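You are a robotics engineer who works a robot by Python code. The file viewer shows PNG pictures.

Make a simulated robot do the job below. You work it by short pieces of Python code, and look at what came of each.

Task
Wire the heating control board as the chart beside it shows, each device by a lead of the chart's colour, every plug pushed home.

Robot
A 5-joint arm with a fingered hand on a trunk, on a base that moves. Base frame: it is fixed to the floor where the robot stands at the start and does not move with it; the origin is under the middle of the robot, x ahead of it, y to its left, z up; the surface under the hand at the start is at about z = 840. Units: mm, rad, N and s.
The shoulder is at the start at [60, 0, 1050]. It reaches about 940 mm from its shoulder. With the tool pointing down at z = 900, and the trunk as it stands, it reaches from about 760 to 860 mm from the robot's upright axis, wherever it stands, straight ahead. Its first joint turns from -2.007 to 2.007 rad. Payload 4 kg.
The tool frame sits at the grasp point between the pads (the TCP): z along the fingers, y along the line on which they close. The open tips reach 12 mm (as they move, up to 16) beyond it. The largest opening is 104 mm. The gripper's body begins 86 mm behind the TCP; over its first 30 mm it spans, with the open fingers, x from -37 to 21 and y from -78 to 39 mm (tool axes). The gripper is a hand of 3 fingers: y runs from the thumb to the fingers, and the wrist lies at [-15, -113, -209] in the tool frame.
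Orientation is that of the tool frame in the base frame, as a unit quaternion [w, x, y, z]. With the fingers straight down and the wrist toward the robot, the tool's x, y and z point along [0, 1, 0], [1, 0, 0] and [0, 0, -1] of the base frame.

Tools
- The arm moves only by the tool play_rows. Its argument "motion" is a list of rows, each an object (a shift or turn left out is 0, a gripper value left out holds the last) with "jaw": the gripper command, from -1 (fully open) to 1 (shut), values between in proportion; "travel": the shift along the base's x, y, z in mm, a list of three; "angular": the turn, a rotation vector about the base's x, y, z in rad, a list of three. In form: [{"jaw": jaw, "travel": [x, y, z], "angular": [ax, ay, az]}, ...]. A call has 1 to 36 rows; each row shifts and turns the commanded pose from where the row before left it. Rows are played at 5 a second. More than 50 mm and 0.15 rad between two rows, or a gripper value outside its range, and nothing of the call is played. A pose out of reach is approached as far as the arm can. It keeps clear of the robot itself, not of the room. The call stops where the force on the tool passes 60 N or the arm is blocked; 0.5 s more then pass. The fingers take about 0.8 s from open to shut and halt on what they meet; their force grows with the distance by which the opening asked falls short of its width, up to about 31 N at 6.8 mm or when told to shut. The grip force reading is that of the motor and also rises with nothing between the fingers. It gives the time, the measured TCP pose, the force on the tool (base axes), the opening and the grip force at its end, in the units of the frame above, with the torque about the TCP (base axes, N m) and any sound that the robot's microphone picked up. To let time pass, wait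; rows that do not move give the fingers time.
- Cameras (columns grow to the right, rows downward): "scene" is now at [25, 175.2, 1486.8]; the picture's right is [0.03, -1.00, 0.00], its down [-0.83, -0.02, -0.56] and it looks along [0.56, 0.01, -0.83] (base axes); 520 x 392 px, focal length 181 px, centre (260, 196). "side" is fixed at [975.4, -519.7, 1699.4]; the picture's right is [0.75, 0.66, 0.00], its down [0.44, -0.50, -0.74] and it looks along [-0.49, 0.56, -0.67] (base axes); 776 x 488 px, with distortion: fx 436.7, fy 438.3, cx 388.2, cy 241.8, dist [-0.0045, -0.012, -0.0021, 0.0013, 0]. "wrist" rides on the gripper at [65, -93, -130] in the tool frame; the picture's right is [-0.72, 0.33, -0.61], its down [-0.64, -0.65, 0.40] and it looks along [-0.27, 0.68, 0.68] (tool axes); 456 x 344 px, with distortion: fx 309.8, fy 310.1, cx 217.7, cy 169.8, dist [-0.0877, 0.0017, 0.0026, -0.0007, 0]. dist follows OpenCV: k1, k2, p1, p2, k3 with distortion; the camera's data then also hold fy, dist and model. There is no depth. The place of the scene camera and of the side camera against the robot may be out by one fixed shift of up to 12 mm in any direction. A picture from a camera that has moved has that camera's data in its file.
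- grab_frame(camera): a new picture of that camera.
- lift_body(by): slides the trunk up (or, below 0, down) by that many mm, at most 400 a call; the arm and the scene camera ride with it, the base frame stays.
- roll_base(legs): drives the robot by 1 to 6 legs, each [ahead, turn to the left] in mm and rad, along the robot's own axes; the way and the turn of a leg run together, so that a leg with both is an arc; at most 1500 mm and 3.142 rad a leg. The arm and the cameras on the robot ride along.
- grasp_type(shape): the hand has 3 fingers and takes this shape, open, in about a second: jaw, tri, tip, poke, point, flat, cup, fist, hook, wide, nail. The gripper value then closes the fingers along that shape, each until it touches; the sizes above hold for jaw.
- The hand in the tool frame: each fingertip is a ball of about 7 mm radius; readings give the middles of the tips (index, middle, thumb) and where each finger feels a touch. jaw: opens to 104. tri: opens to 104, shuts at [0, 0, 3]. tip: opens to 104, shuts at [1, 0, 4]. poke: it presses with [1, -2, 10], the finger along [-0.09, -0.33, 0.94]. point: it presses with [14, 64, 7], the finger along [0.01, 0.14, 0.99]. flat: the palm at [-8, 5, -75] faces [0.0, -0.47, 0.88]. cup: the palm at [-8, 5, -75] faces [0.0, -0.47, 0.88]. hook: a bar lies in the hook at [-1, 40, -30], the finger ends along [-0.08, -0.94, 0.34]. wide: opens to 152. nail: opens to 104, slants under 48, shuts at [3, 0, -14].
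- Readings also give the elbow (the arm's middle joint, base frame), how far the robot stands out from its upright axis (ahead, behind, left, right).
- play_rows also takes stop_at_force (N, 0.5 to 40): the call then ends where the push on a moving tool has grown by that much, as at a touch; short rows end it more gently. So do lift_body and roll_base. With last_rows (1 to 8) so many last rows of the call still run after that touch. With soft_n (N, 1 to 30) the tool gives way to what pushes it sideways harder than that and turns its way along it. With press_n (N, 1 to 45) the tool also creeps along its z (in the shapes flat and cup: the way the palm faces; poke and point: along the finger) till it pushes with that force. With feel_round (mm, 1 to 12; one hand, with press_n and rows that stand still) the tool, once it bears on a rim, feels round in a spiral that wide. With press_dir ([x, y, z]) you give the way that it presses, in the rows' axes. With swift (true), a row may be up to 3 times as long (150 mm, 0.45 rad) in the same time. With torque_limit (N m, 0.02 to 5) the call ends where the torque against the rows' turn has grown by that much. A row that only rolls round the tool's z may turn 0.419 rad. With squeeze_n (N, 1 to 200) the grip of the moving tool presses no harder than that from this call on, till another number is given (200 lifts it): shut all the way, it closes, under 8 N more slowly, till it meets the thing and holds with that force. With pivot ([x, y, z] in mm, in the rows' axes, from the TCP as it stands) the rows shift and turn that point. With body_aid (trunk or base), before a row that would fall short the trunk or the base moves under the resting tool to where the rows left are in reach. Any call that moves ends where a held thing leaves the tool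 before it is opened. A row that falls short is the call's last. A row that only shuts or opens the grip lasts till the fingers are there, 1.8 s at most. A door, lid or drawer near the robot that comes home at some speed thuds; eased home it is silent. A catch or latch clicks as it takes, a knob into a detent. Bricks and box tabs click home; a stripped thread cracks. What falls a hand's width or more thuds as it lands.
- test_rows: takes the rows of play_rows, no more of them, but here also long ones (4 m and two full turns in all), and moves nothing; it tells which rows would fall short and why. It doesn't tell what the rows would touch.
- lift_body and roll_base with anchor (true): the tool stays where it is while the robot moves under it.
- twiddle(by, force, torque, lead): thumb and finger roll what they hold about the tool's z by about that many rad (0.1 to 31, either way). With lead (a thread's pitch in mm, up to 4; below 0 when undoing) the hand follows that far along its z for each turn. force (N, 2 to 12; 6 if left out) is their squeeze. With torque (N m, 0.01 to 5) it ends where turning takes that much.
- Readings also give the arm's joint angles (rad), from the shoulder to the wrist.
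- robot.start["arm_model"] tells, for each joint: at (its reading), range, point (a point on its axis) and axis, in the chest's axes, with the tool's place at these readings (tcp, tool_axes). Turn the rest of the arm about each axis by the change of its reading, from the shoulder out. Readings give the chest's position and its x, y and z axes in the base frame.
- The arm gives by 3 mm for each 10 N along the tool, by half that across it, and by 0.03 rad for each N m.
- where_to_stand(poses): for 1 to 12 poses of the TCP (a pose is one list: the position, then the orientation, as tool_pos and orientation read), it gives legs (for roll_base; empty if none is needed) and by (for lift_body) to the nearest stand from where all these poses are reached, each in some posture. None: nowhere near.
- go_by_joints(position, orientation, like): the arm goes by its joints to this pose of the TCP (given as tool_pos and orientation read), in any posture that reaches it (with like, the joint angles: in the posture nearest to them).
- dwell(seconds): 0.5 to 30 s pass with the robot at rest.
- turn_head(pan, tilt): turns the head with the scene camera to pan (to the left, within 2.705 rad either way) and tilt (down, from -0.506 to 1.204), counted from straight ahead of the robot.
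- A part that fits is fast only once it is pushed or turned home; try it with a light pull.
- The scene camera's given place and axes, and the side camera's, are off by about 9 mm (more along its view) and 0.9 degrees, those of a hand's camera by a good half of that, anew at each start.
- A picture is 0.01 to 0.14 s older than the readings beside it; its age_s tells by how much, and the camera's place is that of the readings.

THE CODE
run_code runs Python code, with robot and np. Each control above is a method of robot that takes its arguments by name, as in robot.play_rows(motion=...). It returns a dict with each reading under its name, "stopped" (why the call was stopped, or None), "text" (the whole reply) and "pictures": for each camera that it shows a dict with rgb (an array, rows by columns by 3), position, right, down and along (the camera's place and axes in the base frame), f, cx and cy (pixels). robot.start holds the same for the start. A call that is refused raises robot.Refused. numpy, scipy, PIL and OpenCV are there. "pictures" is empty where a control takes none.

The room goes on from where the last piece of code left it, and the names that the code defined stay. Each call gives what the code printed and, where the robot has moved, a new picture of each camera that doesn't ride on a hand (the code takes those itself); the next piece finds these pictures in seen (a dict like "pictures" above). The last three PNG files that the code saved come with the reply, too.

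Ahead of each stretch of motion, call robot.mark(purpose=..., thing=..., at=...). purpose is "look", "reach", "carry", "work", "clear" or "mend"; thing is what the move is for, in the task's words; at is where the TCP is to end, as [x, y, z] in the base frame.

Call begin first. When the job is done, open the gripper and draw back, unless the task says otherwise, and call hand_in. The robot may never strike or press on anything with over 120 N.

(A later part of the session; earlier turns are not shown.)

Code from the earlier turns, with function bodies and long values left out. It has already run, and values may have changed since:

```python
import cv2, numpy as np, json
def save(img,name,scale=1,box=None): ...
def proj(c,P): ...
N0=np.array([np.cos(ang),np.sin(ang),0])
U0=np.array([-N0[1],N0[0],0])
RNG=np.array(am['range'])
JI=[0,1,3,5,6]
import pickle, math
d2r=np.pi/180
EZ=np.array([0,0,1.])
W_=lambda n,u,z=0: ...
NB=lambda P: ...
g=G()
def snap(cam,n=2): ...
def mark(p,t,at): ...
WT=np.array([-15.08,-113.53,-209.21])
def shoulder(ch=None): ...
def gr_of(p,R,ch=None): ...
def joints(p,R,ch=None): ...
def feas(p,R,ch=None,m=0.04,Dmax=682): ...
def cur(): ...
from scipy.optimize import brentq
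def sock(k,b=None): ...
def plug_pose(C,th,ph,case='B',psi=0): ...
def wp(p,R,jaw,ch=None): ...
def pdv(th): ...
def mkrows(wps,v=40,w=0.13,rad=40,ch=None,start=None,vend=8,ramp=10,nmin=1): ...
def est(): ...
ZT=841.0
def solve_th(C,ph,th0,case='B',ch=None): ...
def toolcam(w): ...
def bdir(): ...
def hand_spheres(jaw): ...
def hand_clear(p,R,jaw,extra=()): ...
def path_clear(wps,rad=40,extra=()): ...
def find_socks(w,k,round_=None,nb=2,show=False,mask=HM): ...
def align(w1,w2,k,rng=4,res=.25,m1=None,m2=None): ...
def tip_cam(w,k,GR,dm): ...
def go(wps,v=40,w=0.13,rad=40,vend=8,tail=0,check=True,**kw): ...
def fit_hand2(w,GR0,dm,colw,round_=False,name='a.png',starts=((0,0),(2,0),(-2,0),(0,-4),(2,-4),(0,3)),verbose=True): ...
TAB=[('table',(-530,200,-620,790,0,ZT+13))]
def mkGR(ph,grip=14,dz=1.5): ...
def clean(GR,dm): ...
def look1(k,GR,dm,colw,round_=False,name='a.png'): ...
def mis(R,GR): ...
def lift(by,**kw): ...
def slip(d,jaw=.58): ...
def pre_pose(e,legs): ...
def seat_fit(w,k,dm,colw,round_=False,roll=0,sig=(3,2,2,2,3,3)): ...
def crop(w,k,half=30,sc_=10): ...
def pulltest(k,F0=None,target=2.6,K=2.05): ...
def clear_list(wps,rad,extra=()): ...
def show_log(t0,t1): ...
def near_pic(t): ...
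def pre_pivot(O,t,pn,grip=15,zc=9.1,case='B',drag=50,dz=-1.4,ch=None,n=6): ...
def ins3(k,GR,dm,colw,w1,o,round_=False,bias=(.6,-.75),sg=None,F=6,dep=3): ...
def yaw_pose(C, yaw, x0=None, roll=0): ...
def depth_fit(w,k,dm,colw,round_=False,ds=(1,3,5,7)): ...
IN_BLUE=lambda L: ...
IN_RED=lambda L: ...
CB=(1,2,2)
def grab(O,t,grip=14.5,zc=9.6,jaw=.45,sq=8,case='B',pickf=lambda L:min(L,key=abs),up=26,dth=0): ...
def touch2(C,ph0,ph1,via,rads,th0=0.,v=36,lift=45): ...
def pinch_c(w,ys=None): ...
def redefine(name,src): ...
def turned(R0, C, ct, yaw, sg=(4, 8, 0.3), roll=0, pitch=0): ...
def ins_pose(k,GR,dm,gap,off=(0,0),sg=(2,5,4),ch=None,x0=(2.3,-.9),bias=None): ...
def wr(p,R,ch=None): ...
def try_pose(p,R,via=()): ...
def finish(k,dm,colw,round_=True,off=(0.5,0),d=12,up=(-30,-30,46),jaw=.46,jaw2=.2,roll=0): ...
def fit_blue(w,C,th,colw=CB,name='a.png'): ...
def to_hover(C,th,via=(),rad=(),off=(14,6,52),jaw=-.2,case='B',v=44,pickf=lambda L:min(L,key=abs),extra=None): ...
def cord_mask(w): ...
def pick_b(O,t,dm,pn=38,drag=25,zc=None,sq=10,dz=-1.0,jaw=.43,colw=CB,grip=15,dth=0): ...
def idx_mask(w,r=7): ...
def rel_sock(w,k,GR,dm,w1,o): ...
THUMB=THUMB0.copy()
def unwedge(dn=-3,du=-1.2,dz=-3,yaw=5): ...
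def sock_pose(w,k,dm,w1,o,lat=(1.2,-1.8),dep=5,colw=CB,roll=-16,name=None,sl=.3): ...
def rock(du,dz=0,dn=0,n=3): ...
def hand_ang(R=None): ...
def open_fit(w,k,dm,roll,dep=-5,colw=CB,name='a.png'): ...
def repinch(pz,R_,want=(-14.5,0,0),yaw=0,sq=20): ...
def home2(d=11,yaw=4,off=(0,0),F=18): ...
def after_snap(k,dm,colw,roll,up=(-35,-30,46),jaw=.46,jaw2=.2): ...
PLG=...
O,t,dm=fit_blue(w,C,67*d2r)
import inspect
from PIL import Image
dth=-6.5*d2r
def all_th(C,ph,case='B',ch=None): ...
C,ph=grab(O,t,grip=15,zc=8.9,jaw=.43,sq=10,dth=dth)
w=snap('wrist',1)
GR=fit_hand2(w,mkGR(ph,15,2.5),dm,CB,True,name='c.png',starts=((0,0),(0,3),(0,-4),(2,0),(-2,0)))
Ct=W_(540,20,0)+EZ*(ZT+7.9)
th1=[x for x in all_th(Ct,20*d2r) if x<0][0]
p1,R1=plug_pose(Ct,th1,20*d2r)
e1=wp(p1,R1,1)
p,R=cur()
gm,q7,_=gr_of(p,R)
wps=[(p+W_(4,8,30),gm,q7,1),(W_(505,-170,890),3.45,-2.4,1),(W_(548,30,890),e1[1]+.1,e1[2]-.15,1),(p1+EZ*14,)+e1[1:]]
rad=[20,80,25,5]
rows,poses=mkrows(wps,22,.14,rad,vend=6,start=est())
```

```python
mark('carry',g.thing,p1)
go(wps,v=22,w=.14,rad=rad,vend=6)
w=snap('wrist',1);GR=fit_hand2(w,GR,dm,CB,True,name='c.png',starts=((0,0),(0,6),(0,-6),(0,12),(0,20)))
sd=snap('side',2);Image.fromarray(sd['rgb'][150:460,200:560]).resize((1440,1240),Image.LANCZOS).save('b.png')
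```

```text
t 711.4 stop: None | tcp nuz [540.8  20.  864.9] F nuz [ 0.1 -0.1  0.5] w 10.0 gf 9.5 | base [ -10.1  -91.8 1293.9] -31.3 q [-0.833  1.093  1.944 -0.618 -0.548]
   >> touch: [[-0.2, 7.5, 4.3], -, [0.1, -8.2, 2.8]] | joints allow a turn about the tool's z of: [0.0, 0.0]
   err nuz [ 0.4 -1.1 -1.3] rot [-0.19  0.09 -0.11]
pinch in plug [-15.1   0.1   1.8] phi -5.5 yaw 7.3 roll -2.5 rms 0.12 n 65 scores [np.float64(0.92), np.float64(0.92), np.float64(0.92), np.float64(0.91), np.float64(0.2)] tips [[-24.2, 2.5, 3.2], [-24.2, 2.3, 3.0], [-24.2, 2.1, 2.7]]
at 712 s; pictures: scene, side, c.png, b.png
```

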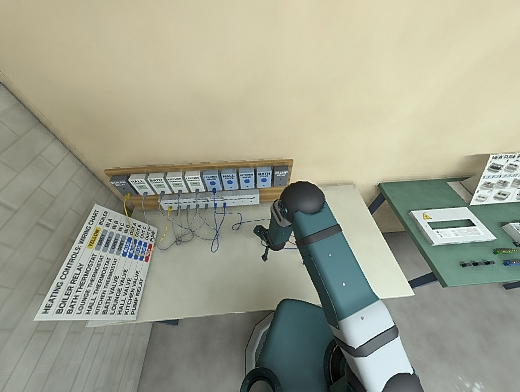

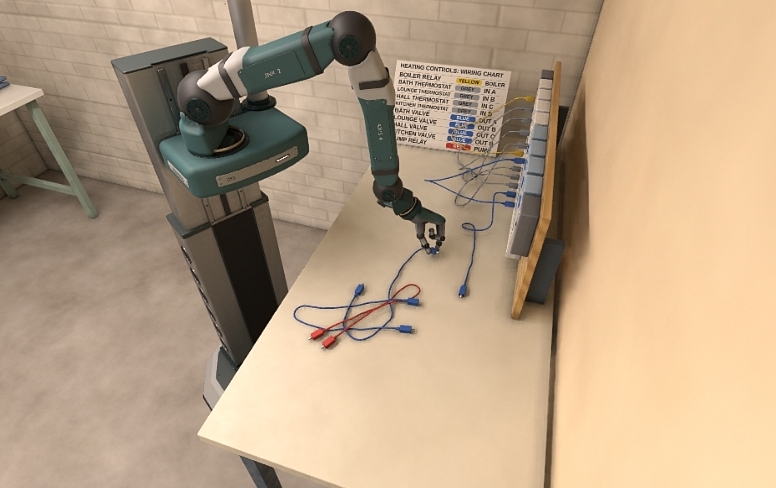

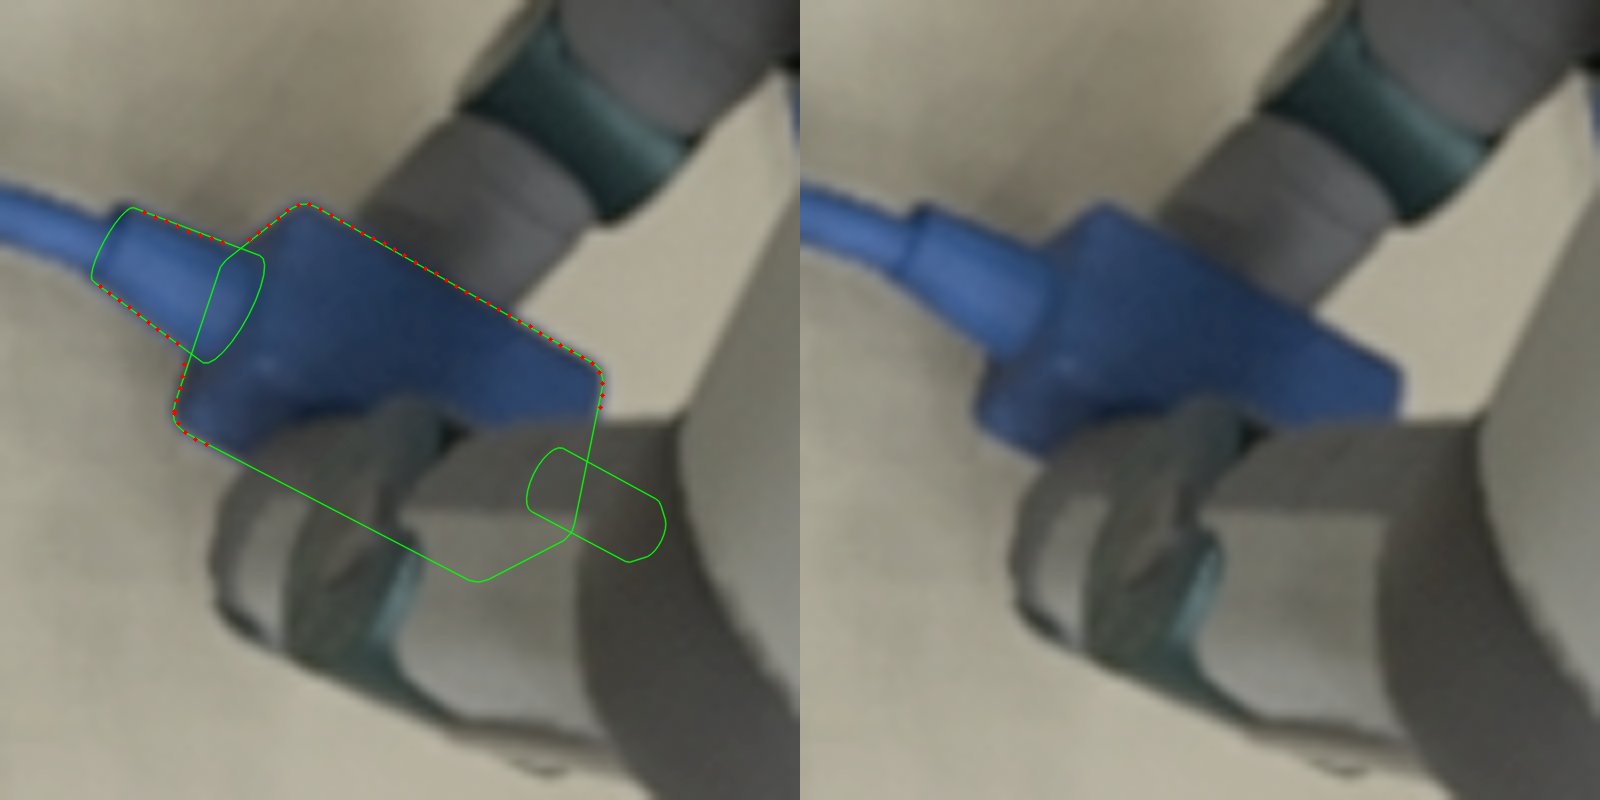

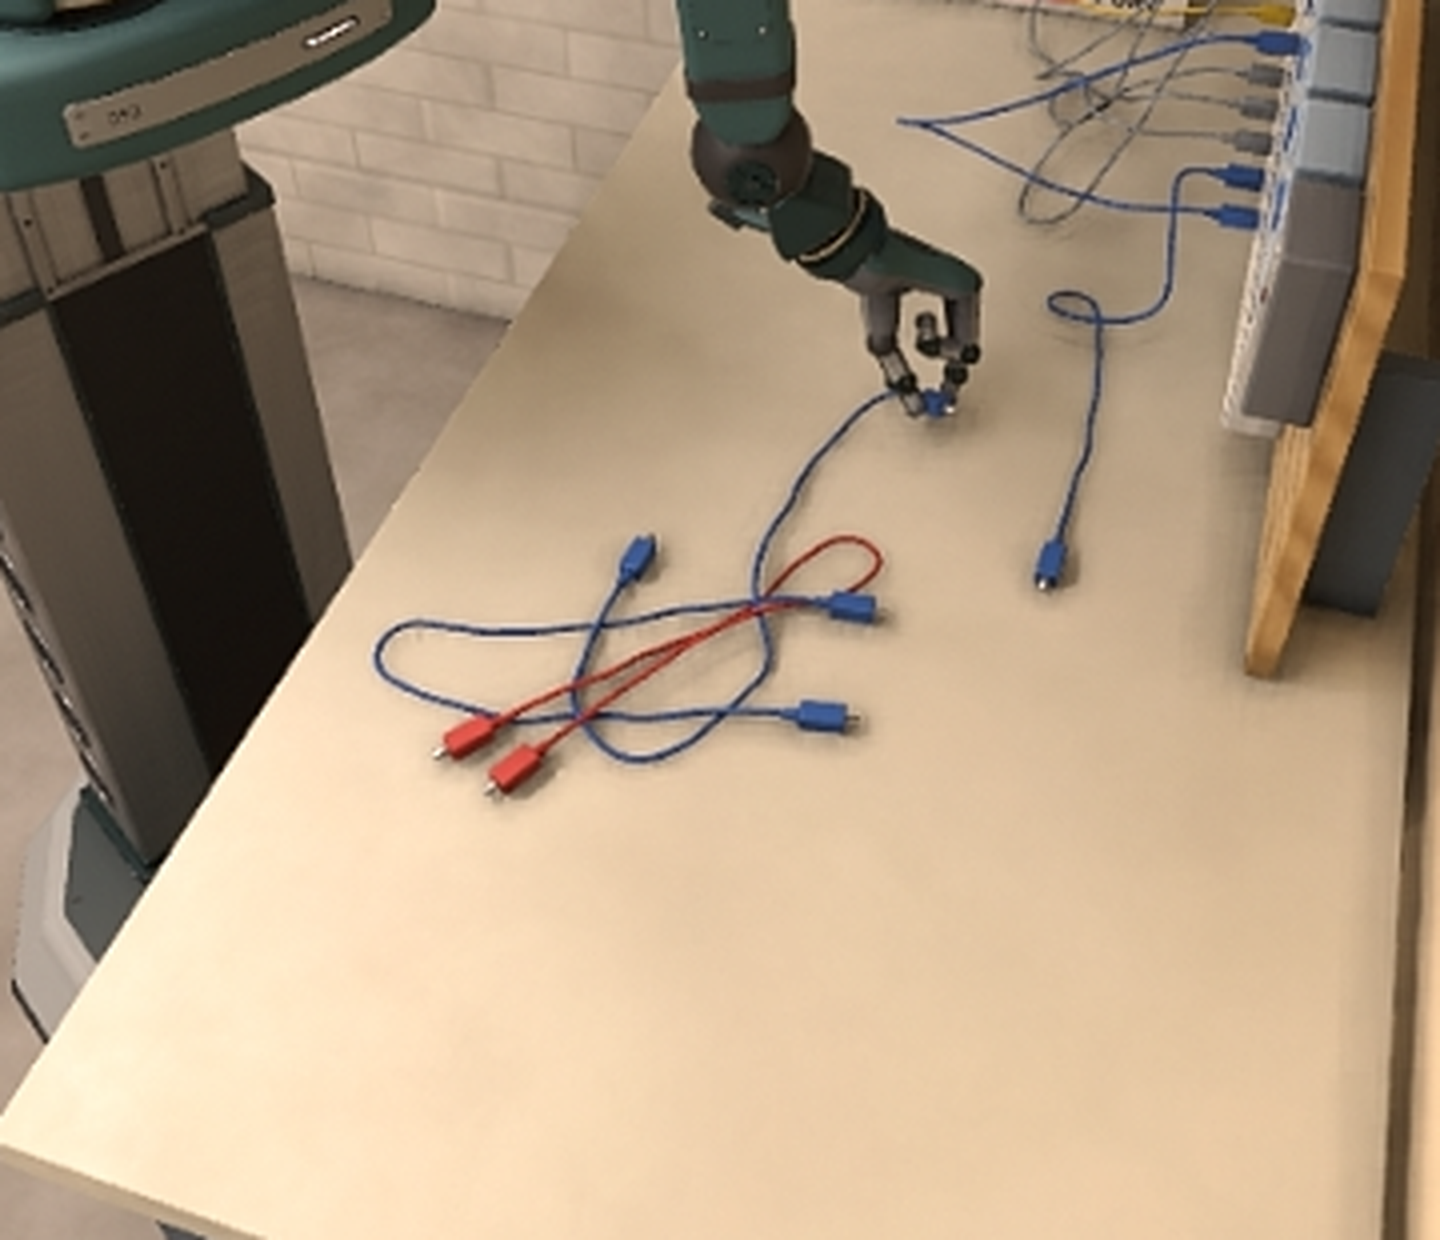

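```python
Ct=W_(540,20,0)+EZ*(ZT+8.2);wps=[];t_=th1
for s,dzz in ((0,1.0),(.25,0),(.5,0),(.75,0),(1,0)):
    ph_=(20+21*s)*d2r;Cs=Ct+EZ*dzz+pdv(-40*d2r+np.pi/2)*10*s;t_=solve_th(Cs,ph_,t_);wps.append(wp(*plug_pose(Cs,t_,ph_),1))
mark('carry',g.thing,wps[-1][0])
go(wps,v=10,w=.11,rad=3,vend=5)
w=snap('wrist',1);GR=fit_hand2(w,mkGR(40*d2r,15,1.8),dm,CB,True,name='c.png',starts=((0,0),(0,3),(0,-4),(2,0),(0,-10)))
print(g.r['fingertips'])
```

```text
t 713.3 stop: None | tcp nuz [544.7  30.1 852.6] F nuz [ 0.6 -0.7 -0.5] w 9.4 gf 10.4 | base [ -10.2  -91.9 1293.8] -31.3 q [-0.876  1.218  1.955 -0.956 -0.965]
   >> touch: [[1.1, 8.8, 3.2], -, [1.4, -6.9, 1.6]] | joints allow a turn about the tool's z of: [0.0, 0.0]
   err nuz [-0.6  0.7  0.6] rot [ 0.07 -0.09 -0.13]
pinch in plug [-16.2  -0.    1.4] phi 28.7 yaw 3.6 roll -3.0 rms 0.40 n 49 scores [np.float64(0.65), np.float64(0.65), np.float64(0.64), np.float64(0.64), np.float64(0.63)] tips [[-20.6, 1.2, 15.8], [-20.4, 1.4, 15.9], [-20.7, 1.4, 16.1]]
[[0.9, 9.0, 2.2], [-7.7, -2.3, -58.4], [1.3, -10.7, 2.0]]
at 714 s; pictures: scene, side, c.png
```

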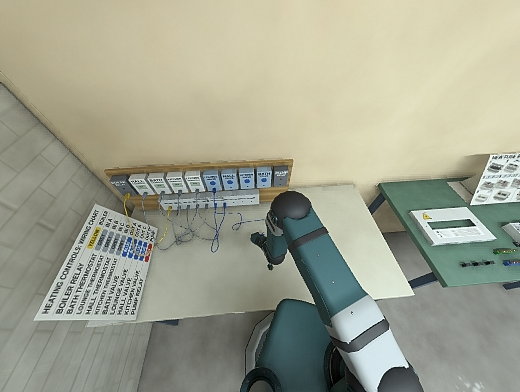

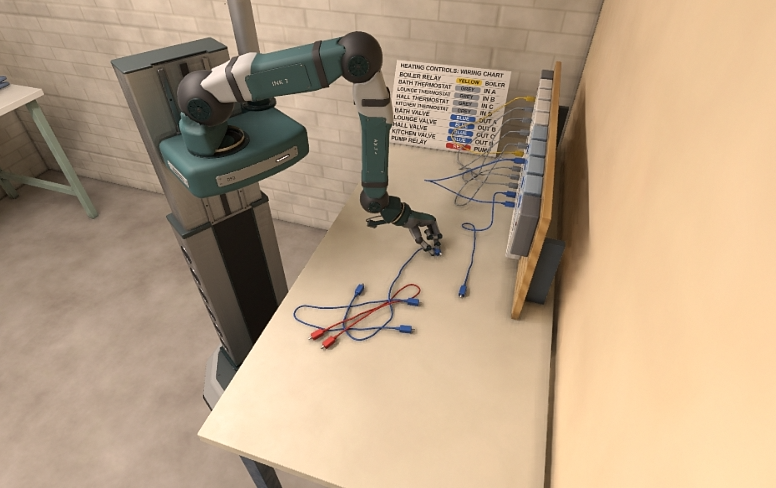

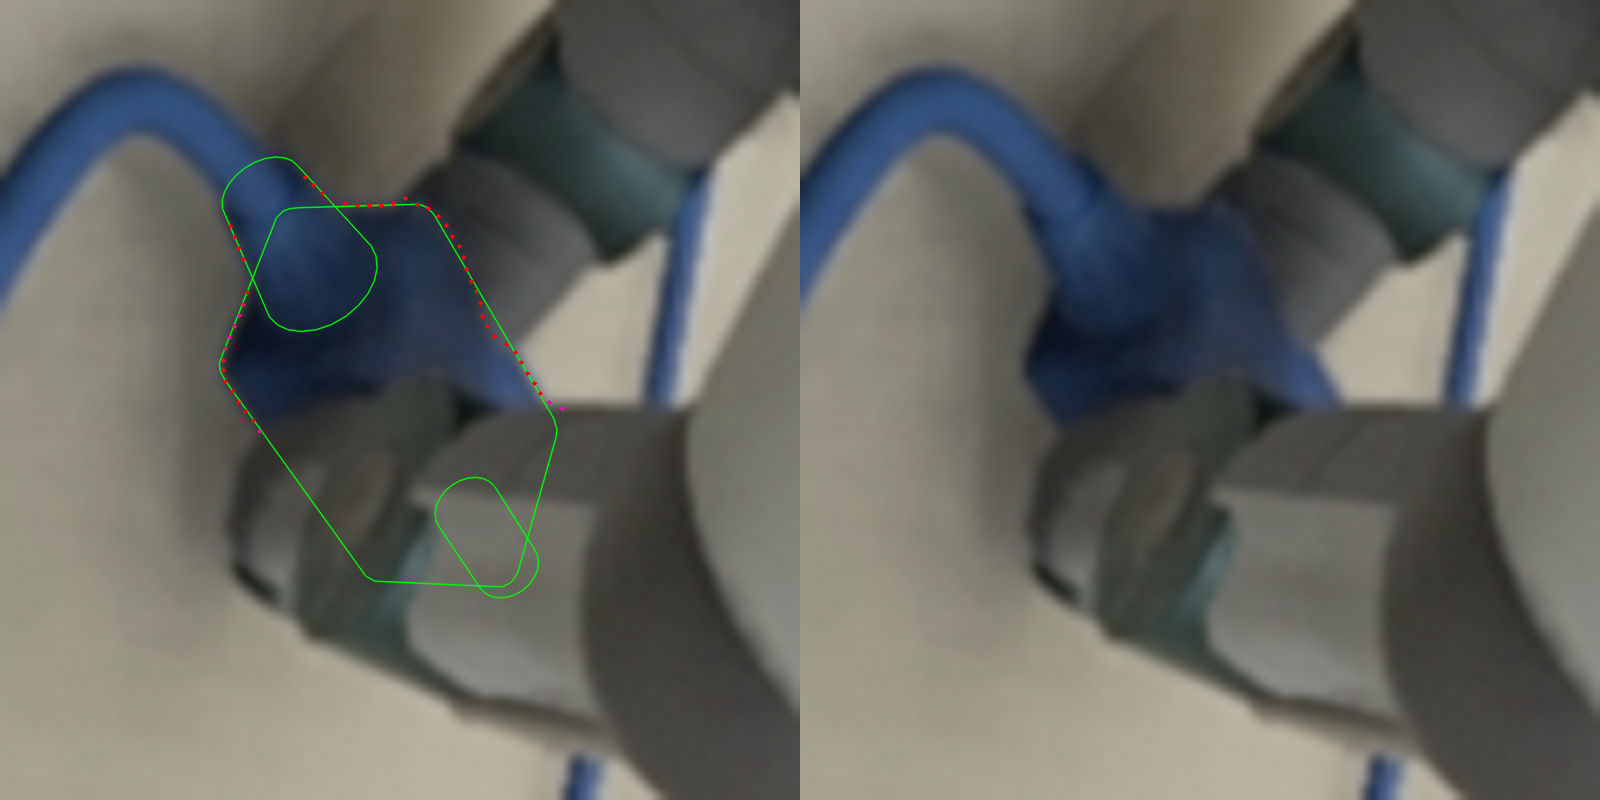

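```python
p,R=est();gm,q7,_=gr_of(p,R)
go([(p-EZ*1.9,gm,q7,1)],v=3,vend=3,tail=1)
w=snap('wrist',1);GR=fit_hand2(w,mkGR(38*d2r,16,1.4),dm,CB,True,name='c.png',starts=((0,0),(0,3),(0,-4),(2,0),(0,-10)))
print(g.r['fingertips'])
k='hOutC'
pi_,Ri=ins_pose(k,clean(GR,dm),dm,0,sg=(60,2,2));print(joints(pi_,Ri),mis(Ri,clean(GR,dm)),hand_clear(pi_+bdir()*9,Ri,1))
```

```text
t 718.4 stop: None | tcp nuz [545.5  29.8 850.5] F nuz [-0.3 -0.4  5.3] w 9.2 gf 9.8 | base [ -10.2  -89.4 1294.2] -31.3 q [-0.876  1.222  1.951 -0.96  -0.965]
   >> touch: [[1.9, 7.8, 6.3], -, [1.4, -8.0, 2.7]] | joints allow a turn about the tool's z of: [0.0, 0.0]
   err nuz [0.4 0.  0.1] rot [ 0.1  -0.13 -0.17]
pinch in plug [-16.   -0.2   0.4] phi 32.2 yaw 1.8 roll -3.0 rms 0.24 n 47 scores [np.float64(0.64), np.float64(0.63), np.float64(0.63), np.float64(0.63), np.float64(0.61)] tips [[-20.4, 0.2, 17.3], [-20.2, 0.2, 17.2], [-20.5, -0.1, 17.0]]
[[0.9, 9.0, 2.2], [-7.7, -2.3, -58.4], [-0.5, -11.2, 2.1]]
(array([-1.005,  1.344,  0.933,  0.365, -1.486]), 653.4553778231556) [-29.669   2.01    3.478] (7.3, 'hub', array([  0., -14.,   3.]))
at 719 s; pictures: scene, side, c.png
```

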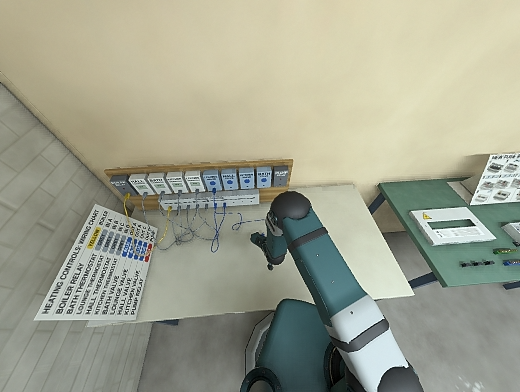

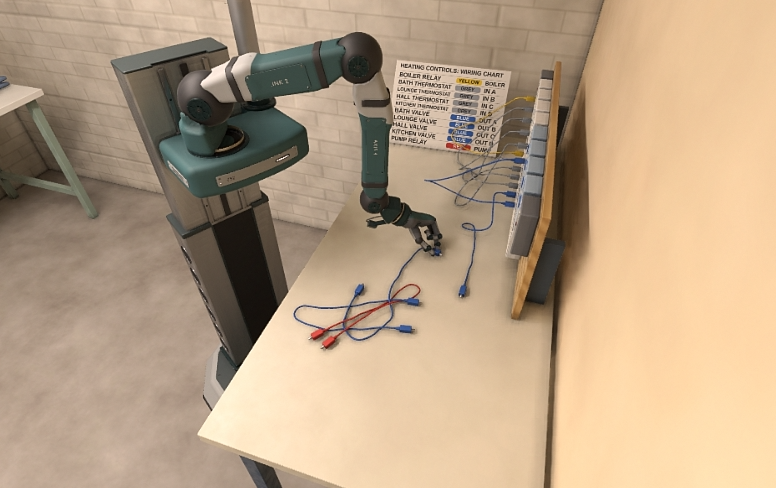

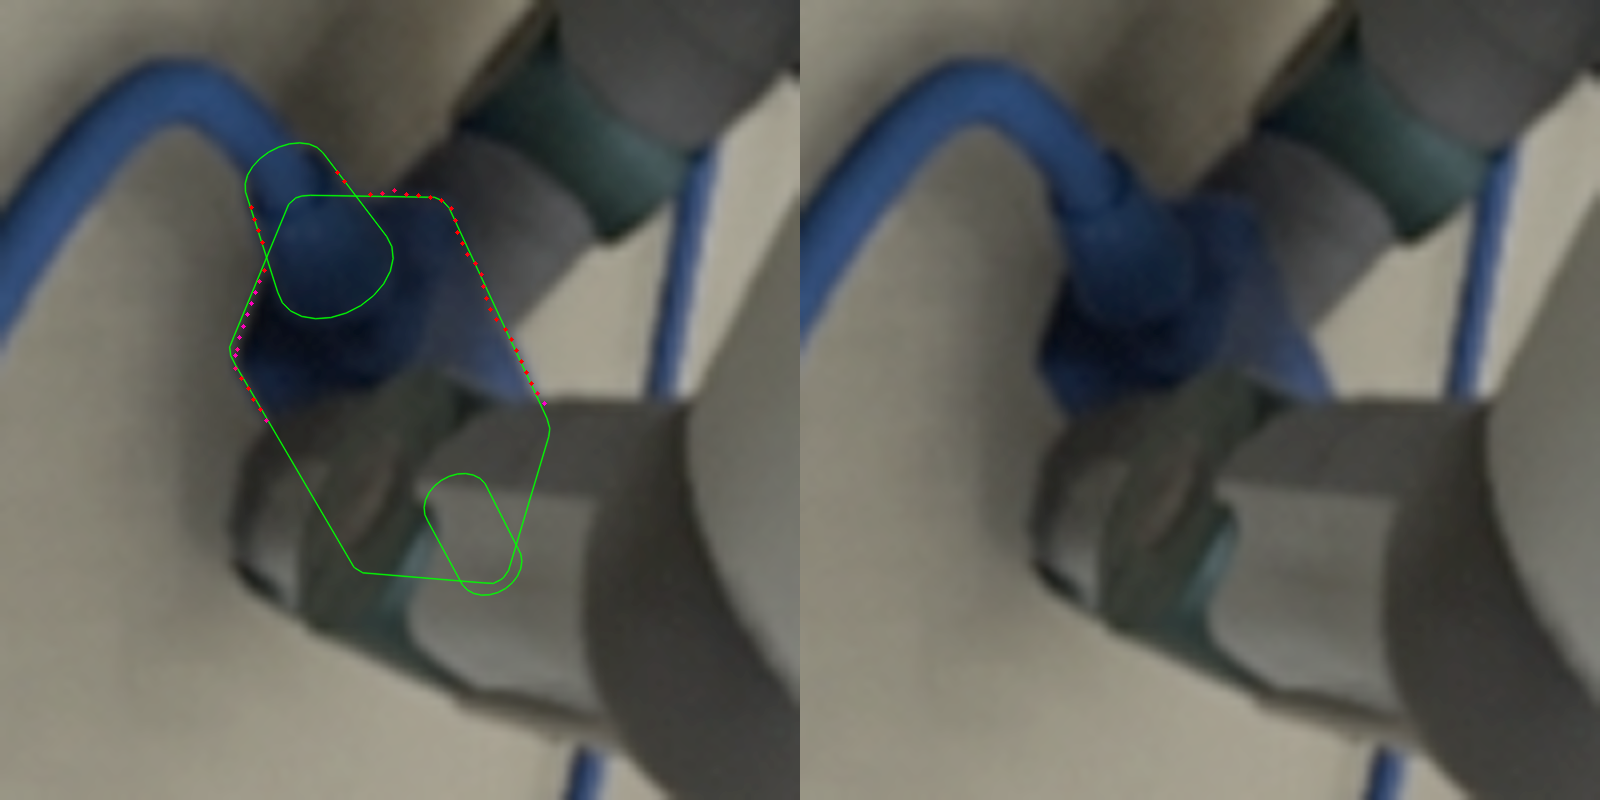

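```python
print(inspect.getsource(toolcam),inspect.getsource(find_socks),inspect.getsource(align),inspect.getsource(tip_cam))
c=toolcam(w);Gc=clean(GR,dm);im=w['rgb'].copy()
for gap,off in ((40,(9,2)),(40,(9,20)),(30,(9,24)),(22,(12,24)),(14,(14,22)),(14,(-14,22)),(30,(-10,24)),(7,(0,0)),(14,(20,10)),(14,(-20,10))):
    pi_,Ri=ins_pose(k,Gc,dm,gap,off,sg=(60,2,2));uv=proj(c,Ri.T@(sock(k)-pi_))[0];print(gap,off,uv.round(),THUMB[int(uv[1]),int(uv[0])] if hasattr(THUMB,'shape') else None,hand_clear(pi_,Ri,1)[:2])
    cv2.circle(im,tuple(uv.astype(int)),5,(255,0,0),1);cv2.putText(im,'%d,%d,%d'%(gap,*off),tuple((uv+[6,3]).astype(int)),0,.3,(255,255,0),1)
save(im,'a.png',3)
sd=snap('side',3);sc=snap('scene',3)
Image.fromarray(np.hstack([cv2.resize(sd['rgb'][160:280,430:550],(900,900),interpolation=cv2.INTER_CUBIC),cv2.resize(sc['rgb'][170:260,190:280],(900,900),interpolation=cv2.INTER_CUBIC)])).save('b.png')
```

```text
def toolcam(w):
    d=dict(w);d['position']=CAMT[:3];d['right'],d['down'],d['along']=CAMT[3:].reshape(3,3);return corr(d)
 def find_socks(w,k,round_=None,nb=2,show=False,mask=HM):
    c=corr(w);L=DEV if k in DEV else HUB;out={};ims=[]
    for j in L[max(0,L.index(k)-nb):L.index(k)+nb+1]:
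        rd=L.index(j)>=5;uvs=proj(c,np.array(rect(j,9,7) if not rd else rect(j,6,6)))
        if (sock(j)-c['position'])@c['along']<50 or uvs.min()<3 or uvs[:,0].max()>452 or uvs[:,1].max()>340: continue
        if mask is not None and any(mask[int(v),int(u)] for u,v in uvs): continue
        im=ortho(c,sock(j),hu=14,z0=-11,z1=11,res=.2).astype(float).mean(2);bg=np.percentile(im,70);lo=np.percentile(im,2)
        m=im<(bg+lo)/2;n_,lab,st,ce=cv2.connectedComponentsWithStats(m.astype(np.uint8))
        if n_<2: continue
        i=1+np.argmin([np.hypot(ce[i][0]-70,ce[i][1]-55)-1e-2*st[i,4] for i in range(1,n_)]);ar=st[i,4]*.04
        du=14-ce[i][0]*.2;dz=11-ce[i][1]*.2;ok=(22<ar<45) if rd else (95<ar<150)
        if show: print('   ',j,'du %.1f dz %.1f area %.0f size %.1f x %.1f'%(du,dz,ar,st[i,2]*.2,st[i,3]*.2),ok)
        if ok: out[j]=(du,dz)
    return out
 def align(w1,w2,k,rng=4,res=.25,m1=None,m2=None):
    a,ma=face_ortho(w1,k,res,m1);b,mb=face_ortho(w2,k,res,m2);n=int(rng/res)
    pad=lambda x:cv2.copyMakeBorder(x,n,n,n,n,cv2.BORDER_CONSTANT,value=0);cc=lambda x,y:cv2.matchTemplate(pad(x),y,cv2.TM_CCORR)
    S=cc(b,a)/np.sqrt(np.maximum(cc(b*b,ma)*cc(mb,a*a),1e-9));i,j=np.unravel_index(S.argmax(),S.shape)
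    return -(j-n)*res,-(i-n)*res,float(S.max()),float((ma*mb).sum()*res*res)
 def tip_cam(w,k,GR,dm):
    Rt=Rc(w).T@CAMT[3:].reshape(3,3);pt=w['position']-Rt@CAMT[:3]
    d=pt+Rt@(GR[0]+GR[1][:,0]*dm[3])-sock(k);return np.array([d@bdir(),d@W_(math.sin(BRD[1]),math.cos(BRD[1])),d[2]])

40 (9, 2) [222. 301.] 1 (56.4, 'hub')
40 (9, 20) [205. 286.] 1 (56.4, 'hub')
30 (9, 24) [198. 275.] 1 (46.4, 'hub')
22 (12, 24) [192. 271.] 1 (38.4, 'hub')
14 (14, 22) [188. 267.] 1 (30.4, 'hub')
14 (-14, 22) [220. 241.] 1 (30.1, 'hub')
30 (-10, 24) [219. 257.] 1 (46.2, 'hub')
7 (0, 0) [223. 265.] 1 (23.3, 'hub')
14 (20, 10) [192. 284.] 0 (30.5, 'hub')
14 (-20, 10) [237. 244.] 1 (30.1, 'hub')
at 719 s; pictures: a.png, b.png
```

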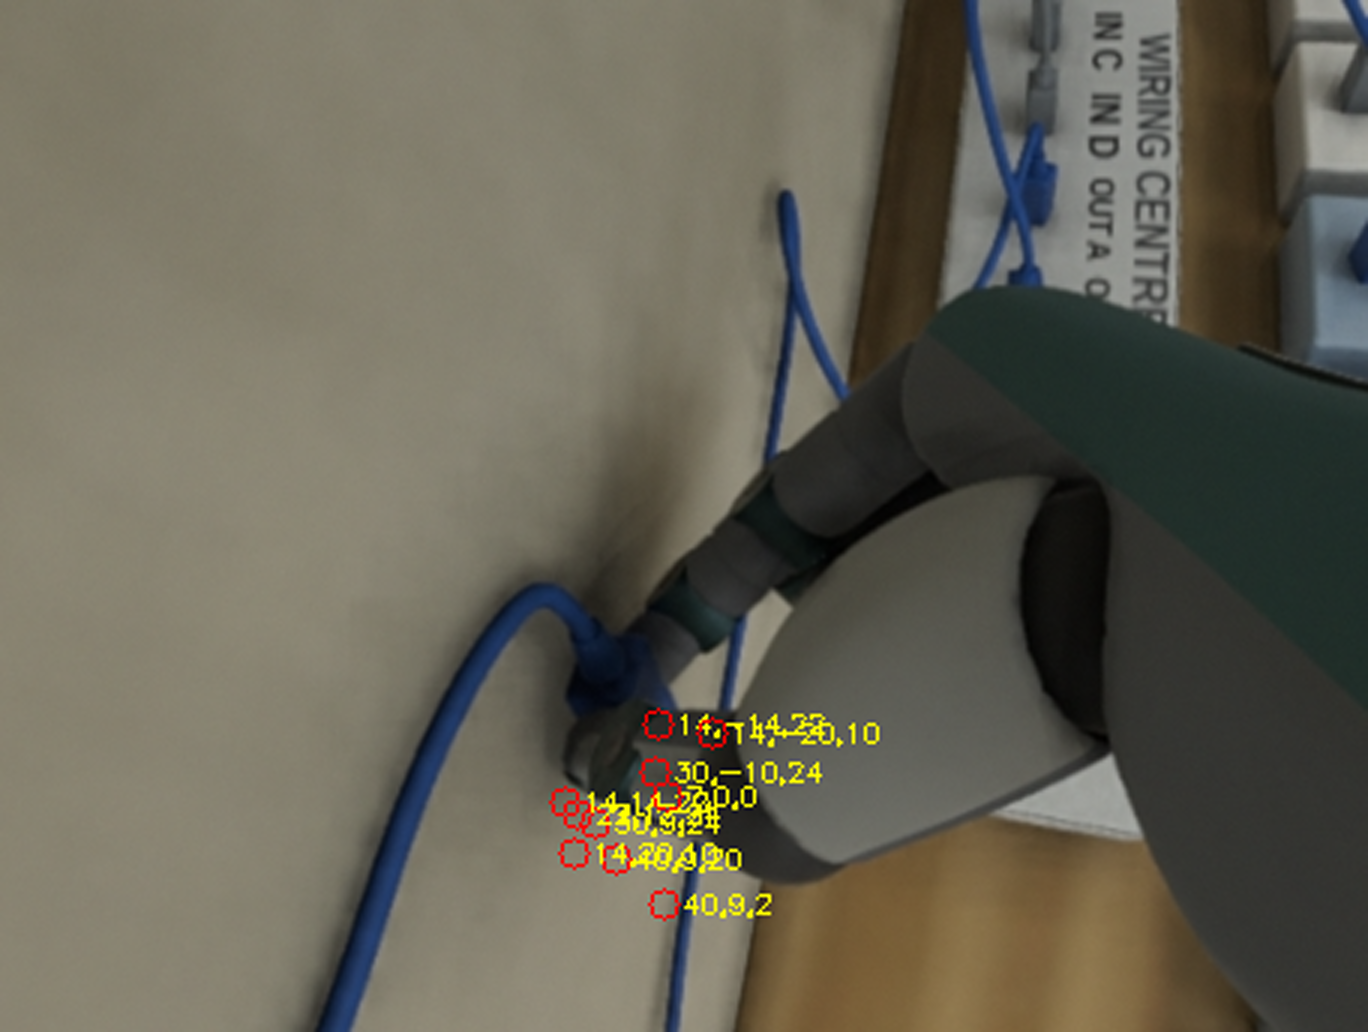

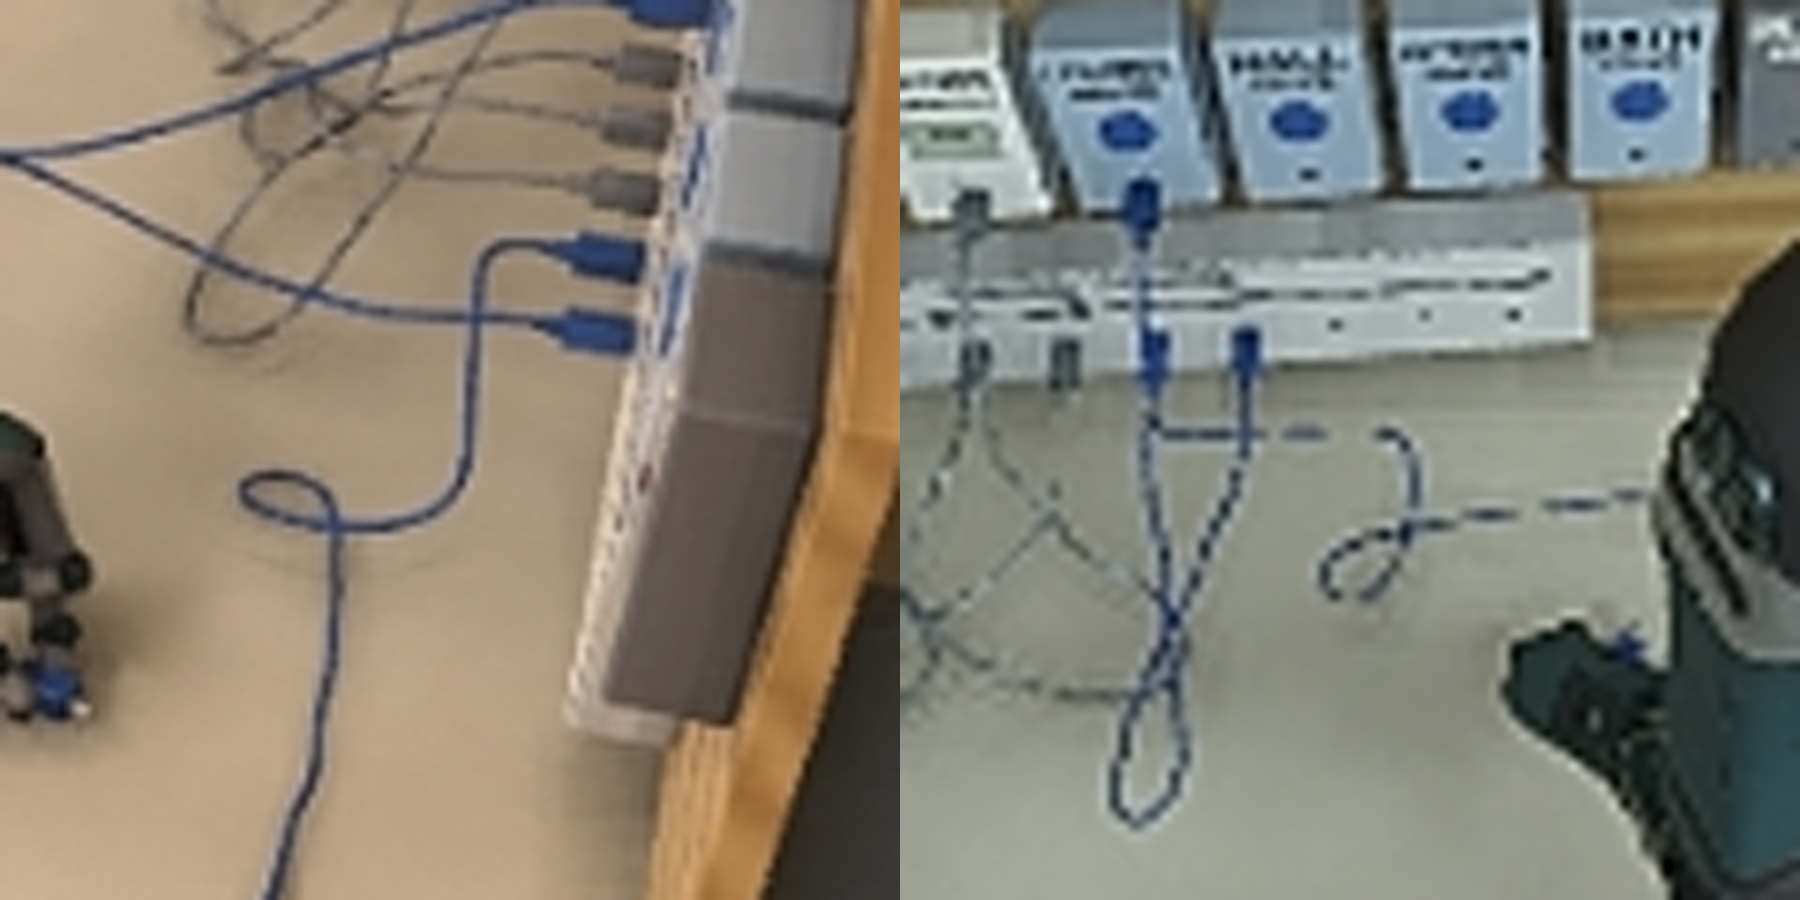

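```python
def to_look2(k,GR,dm,via=(),lift=40,v=30,off=(13,18),gap=37,back=(25,0,14),w=.14,sq=14,x0=(2.3,-.9),rv=60):
    p,R=est();gm,q7,_=gr_of(p,R)
    pi_,Ri=ins_pose(k,GR,dm,gap,off,x0=x0,sg=(60,2,2));e=wp(pi_,Ri,1)
    wps=([(p+EZ*lift,gm,q7,1)] if lift else [])+[(x,gm*(1-s)+e[1]*s,q7*(1-s)+e[2]*s,1) for x,s in via]+[(pi_-bdir()*back[0]+U0*back[1]+EZ*back[2],)+e[1:],e]
    rad=([25] if lift else [])+[rv]*len(via)+[20,20];print('clear',path_clear(wps,rad,TAB[:0]),'mis',mis(Ri,GR).round(1),joints(pi_,Ri))
    mark('carry',g.thing,pi_+bdir()*(gap+10)-EZ*off[1]-U0*off[0])
    go(wps,v=v,w=w,rad=rad,vend=5,squeeze_n=sq)
to_look2(k,clean(GR,dm),dm,lift=55,via=[(W_(590,110,950),.6)],v=26)
w1,GR,o=look1(k,GR,dm,CB,True);g.w1=w1;print(o);save(w1['rgb'],'b.png',2)
```

```text
clear (53.4, 'hub', array([  0., -14.,   3.])) mis [-28.3   2.    3.5] (array([-1.044,  1.21 ,  1.162,  0.258, -1.442]), 621.0469333472895)
t 721.3 stop: None | tcp nuz [674.8 184.1 935.2] F nuz [ 0.9  0.  -0.4] w 8.1 gf 13.9 | base [  -9.1  -89.2 1293.5] -31.3 q [-1.044  1.21   1.157  0.269 -1.44 ]
   >> touch: [[2.2, 7.5, 2.5], -, [2.2, -8.2, 2.5]] | joints allow a turn about the tool's z of: [0.0, -0.349]
   err nuz [ 1.  -1.6 -0.1] rot [ 0.02  0.28 -0.23]
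pinch in plug [-16.4  -0.1   1. ] phi 29.2 yaw 2.1 roll -4.5 rms 0.30 n 50 scores [np.float64(0.76), np.float64(0.75), np.float64(0.75)] tips [[-20.2, 0.4, 16.3], [-20.0, 0.6, 16.5], [-20.2, 0.6, 16.6]]
    hOutC du -0.2 dz 1.9 area 35 size 6.8 x 6.8 True
  tip-model [-35.6  12.2  18.6] mis [-28.2   4.6   4.1]
[-0.229  1.862]
at 722 s; pictures: scene, side, a.png, b.png
```

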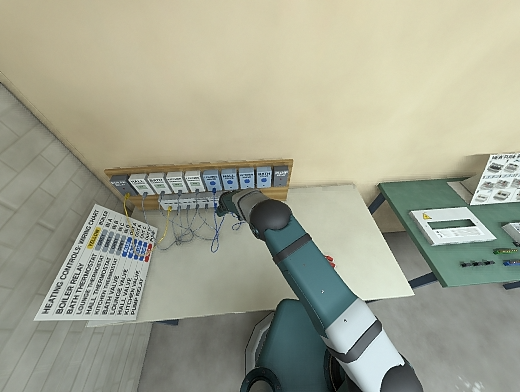

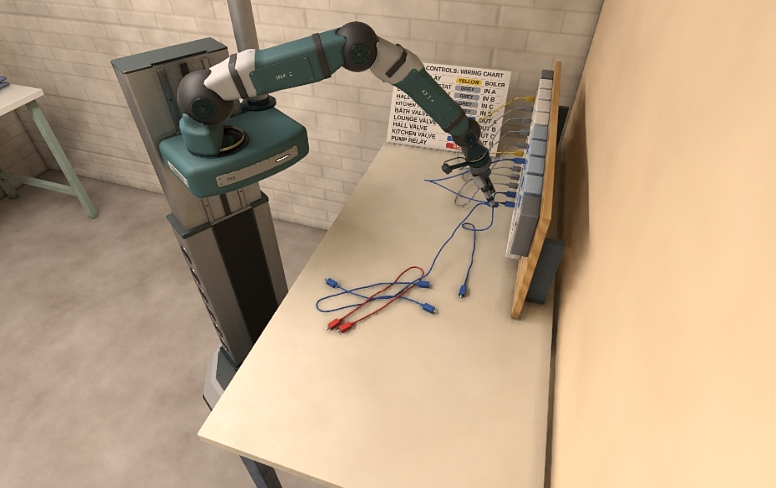

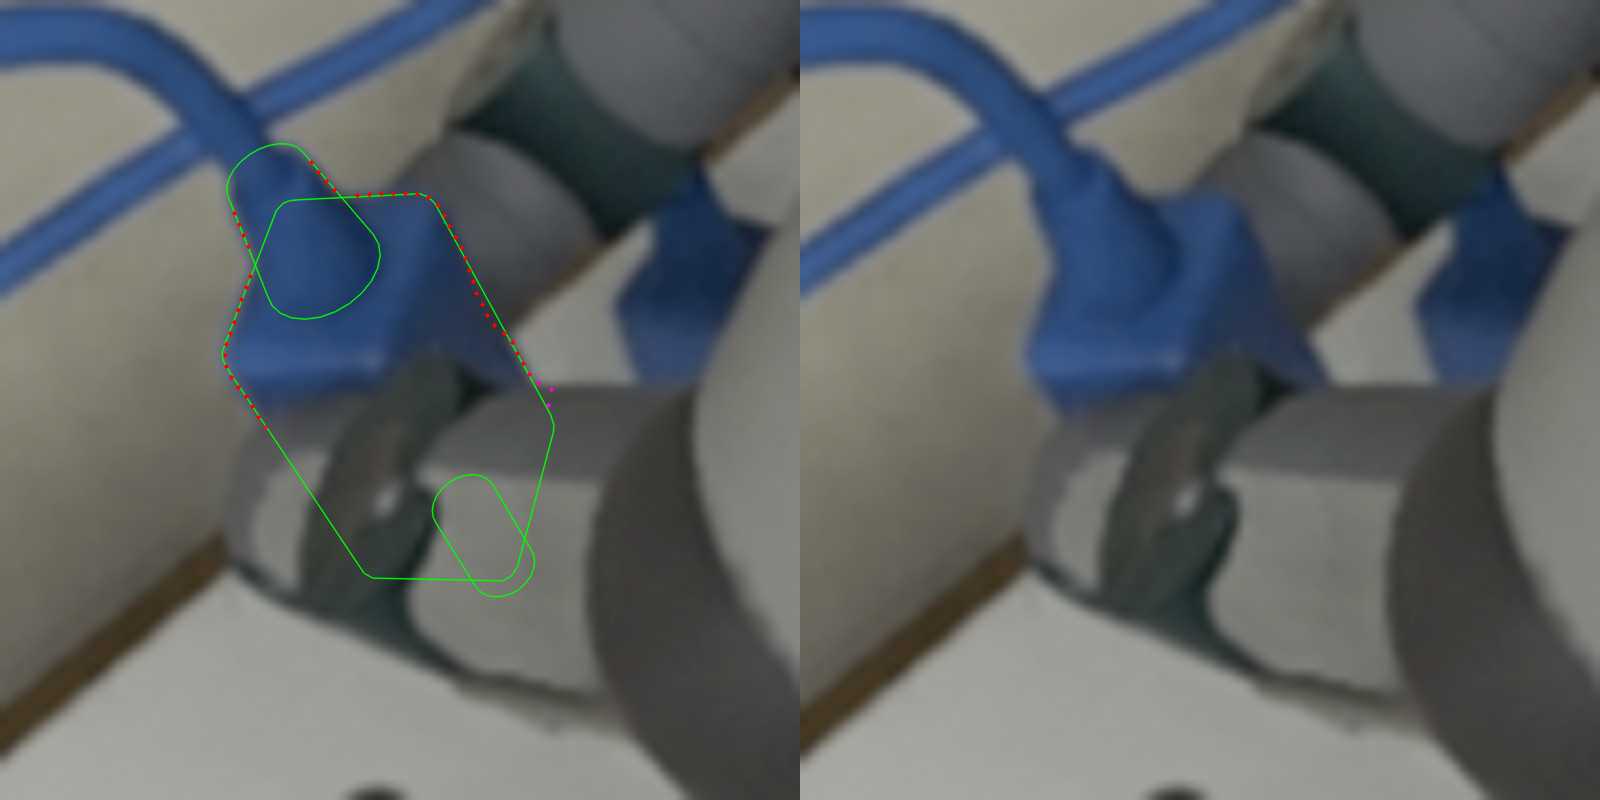

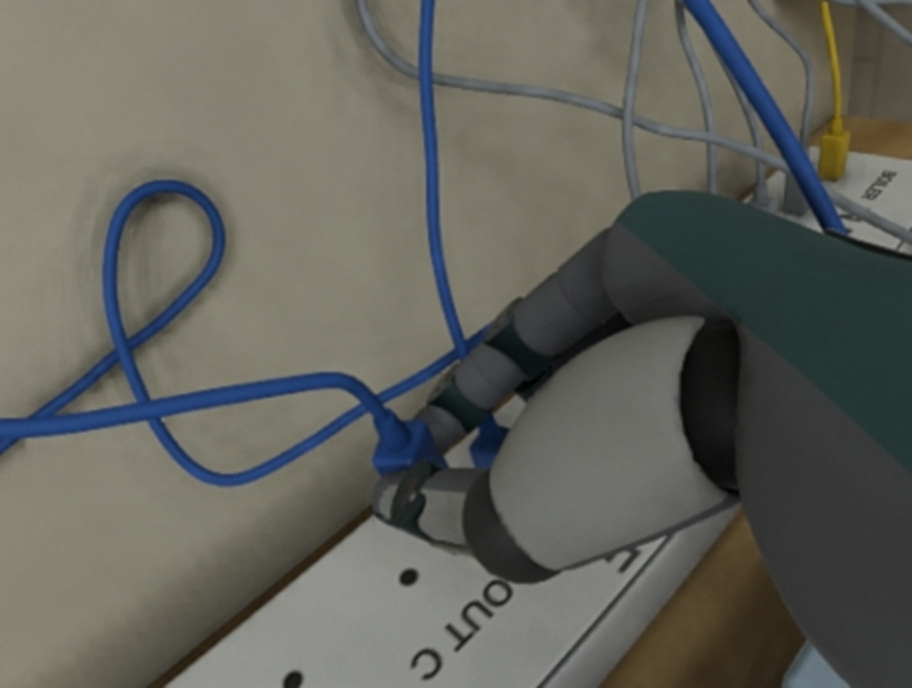

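```python
def plgs(ks): return [(j,(-40,0,sock(j)@U0-8,sock(j)@U0+8,sock(j)[2]-8,sock(j)[2]+8)) for j in ks]
pi_,Ri=ins_pose(k,clean(GR,dm),dm,-9,sg=(60,2,2))
print([hand_clear(pi_,Ri,1,[x]) for x in plgs(['dLoungeV','hOutB'])])
H=hand_spheres(1);P=pi_+H[:,:3]@Ri.T
for j in ['dLoungeV','hOutB']:
    print(j,[round(float((np.linalg.norm(P-(sock(j)-bdir()*d),axis=1)-H[:,3]).min())) for d in (10,25,40,60,80,100,130)])
```

```text
[(6.5, 'hub', array([  0., -14.,   3.])), (-9.0, 'hOutB', array([-13.,  35., -22.]))]
dLoungeV [51, 41, 34, 28, 29, 34, 51]
hOutB [5, 3, 3, 12, 26, 42, 64]
at 722 s; pictures: none, as the robot has not moved
```

```python
print(PLG)
S_=sock('hOutB');
for h,Pw in zip(H,P):
    d=Pw-S_;dn=-d@bdir()
    if np.hypot(d@U0,d[2])-h[3]<14 and dn<60: print(h.round(),'dn %.0f du %.0f dz %.0f'%(dn,d@U0,d[2]))
im=w1['rgb'].copy();c=toolcam(w1)
im=cv2.resize(im,None,fx=3,fy=3,interpolation=cv2.INTER_CUBIC)
for h in H:
    if h[2]>-70:
        uv=proj(c,h[:3])[0];r_=h[3]*310/((h[:3]-c['position'])@c['along']);cv2.circle(im,tuple((uv*3+1).astype(int)),int(r_*3),(255,0,0),1)
Image.fromarray(im).save('a.png')
```

```text
{'A1': (422, -308, 67), 'A2': (458, -325, 67), 'R1': (286, -407, -176), 'R2': (288, -442, -178), 'B1': (497, -484, -46), 'B2': (467, -513, -46), 'C2': (645, -92, -90)}
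[  3.  33. -16.   8.] dn 30 du -16 dz -2
[  4.  37. -22.   9.] dn 34 du -10 dz -0
[  6.  34. -39.  10.] dn 44 du -5 dz 13
[-12.  26. -23.   9.] dn 20 du -15 dz 13
[-13.  35. -22.   9.] dn 19 du -7 dz 8
[-14.  33. -39.  10.] dn 27 du -1 dz 23
at 722 s; pictures: a.png
```

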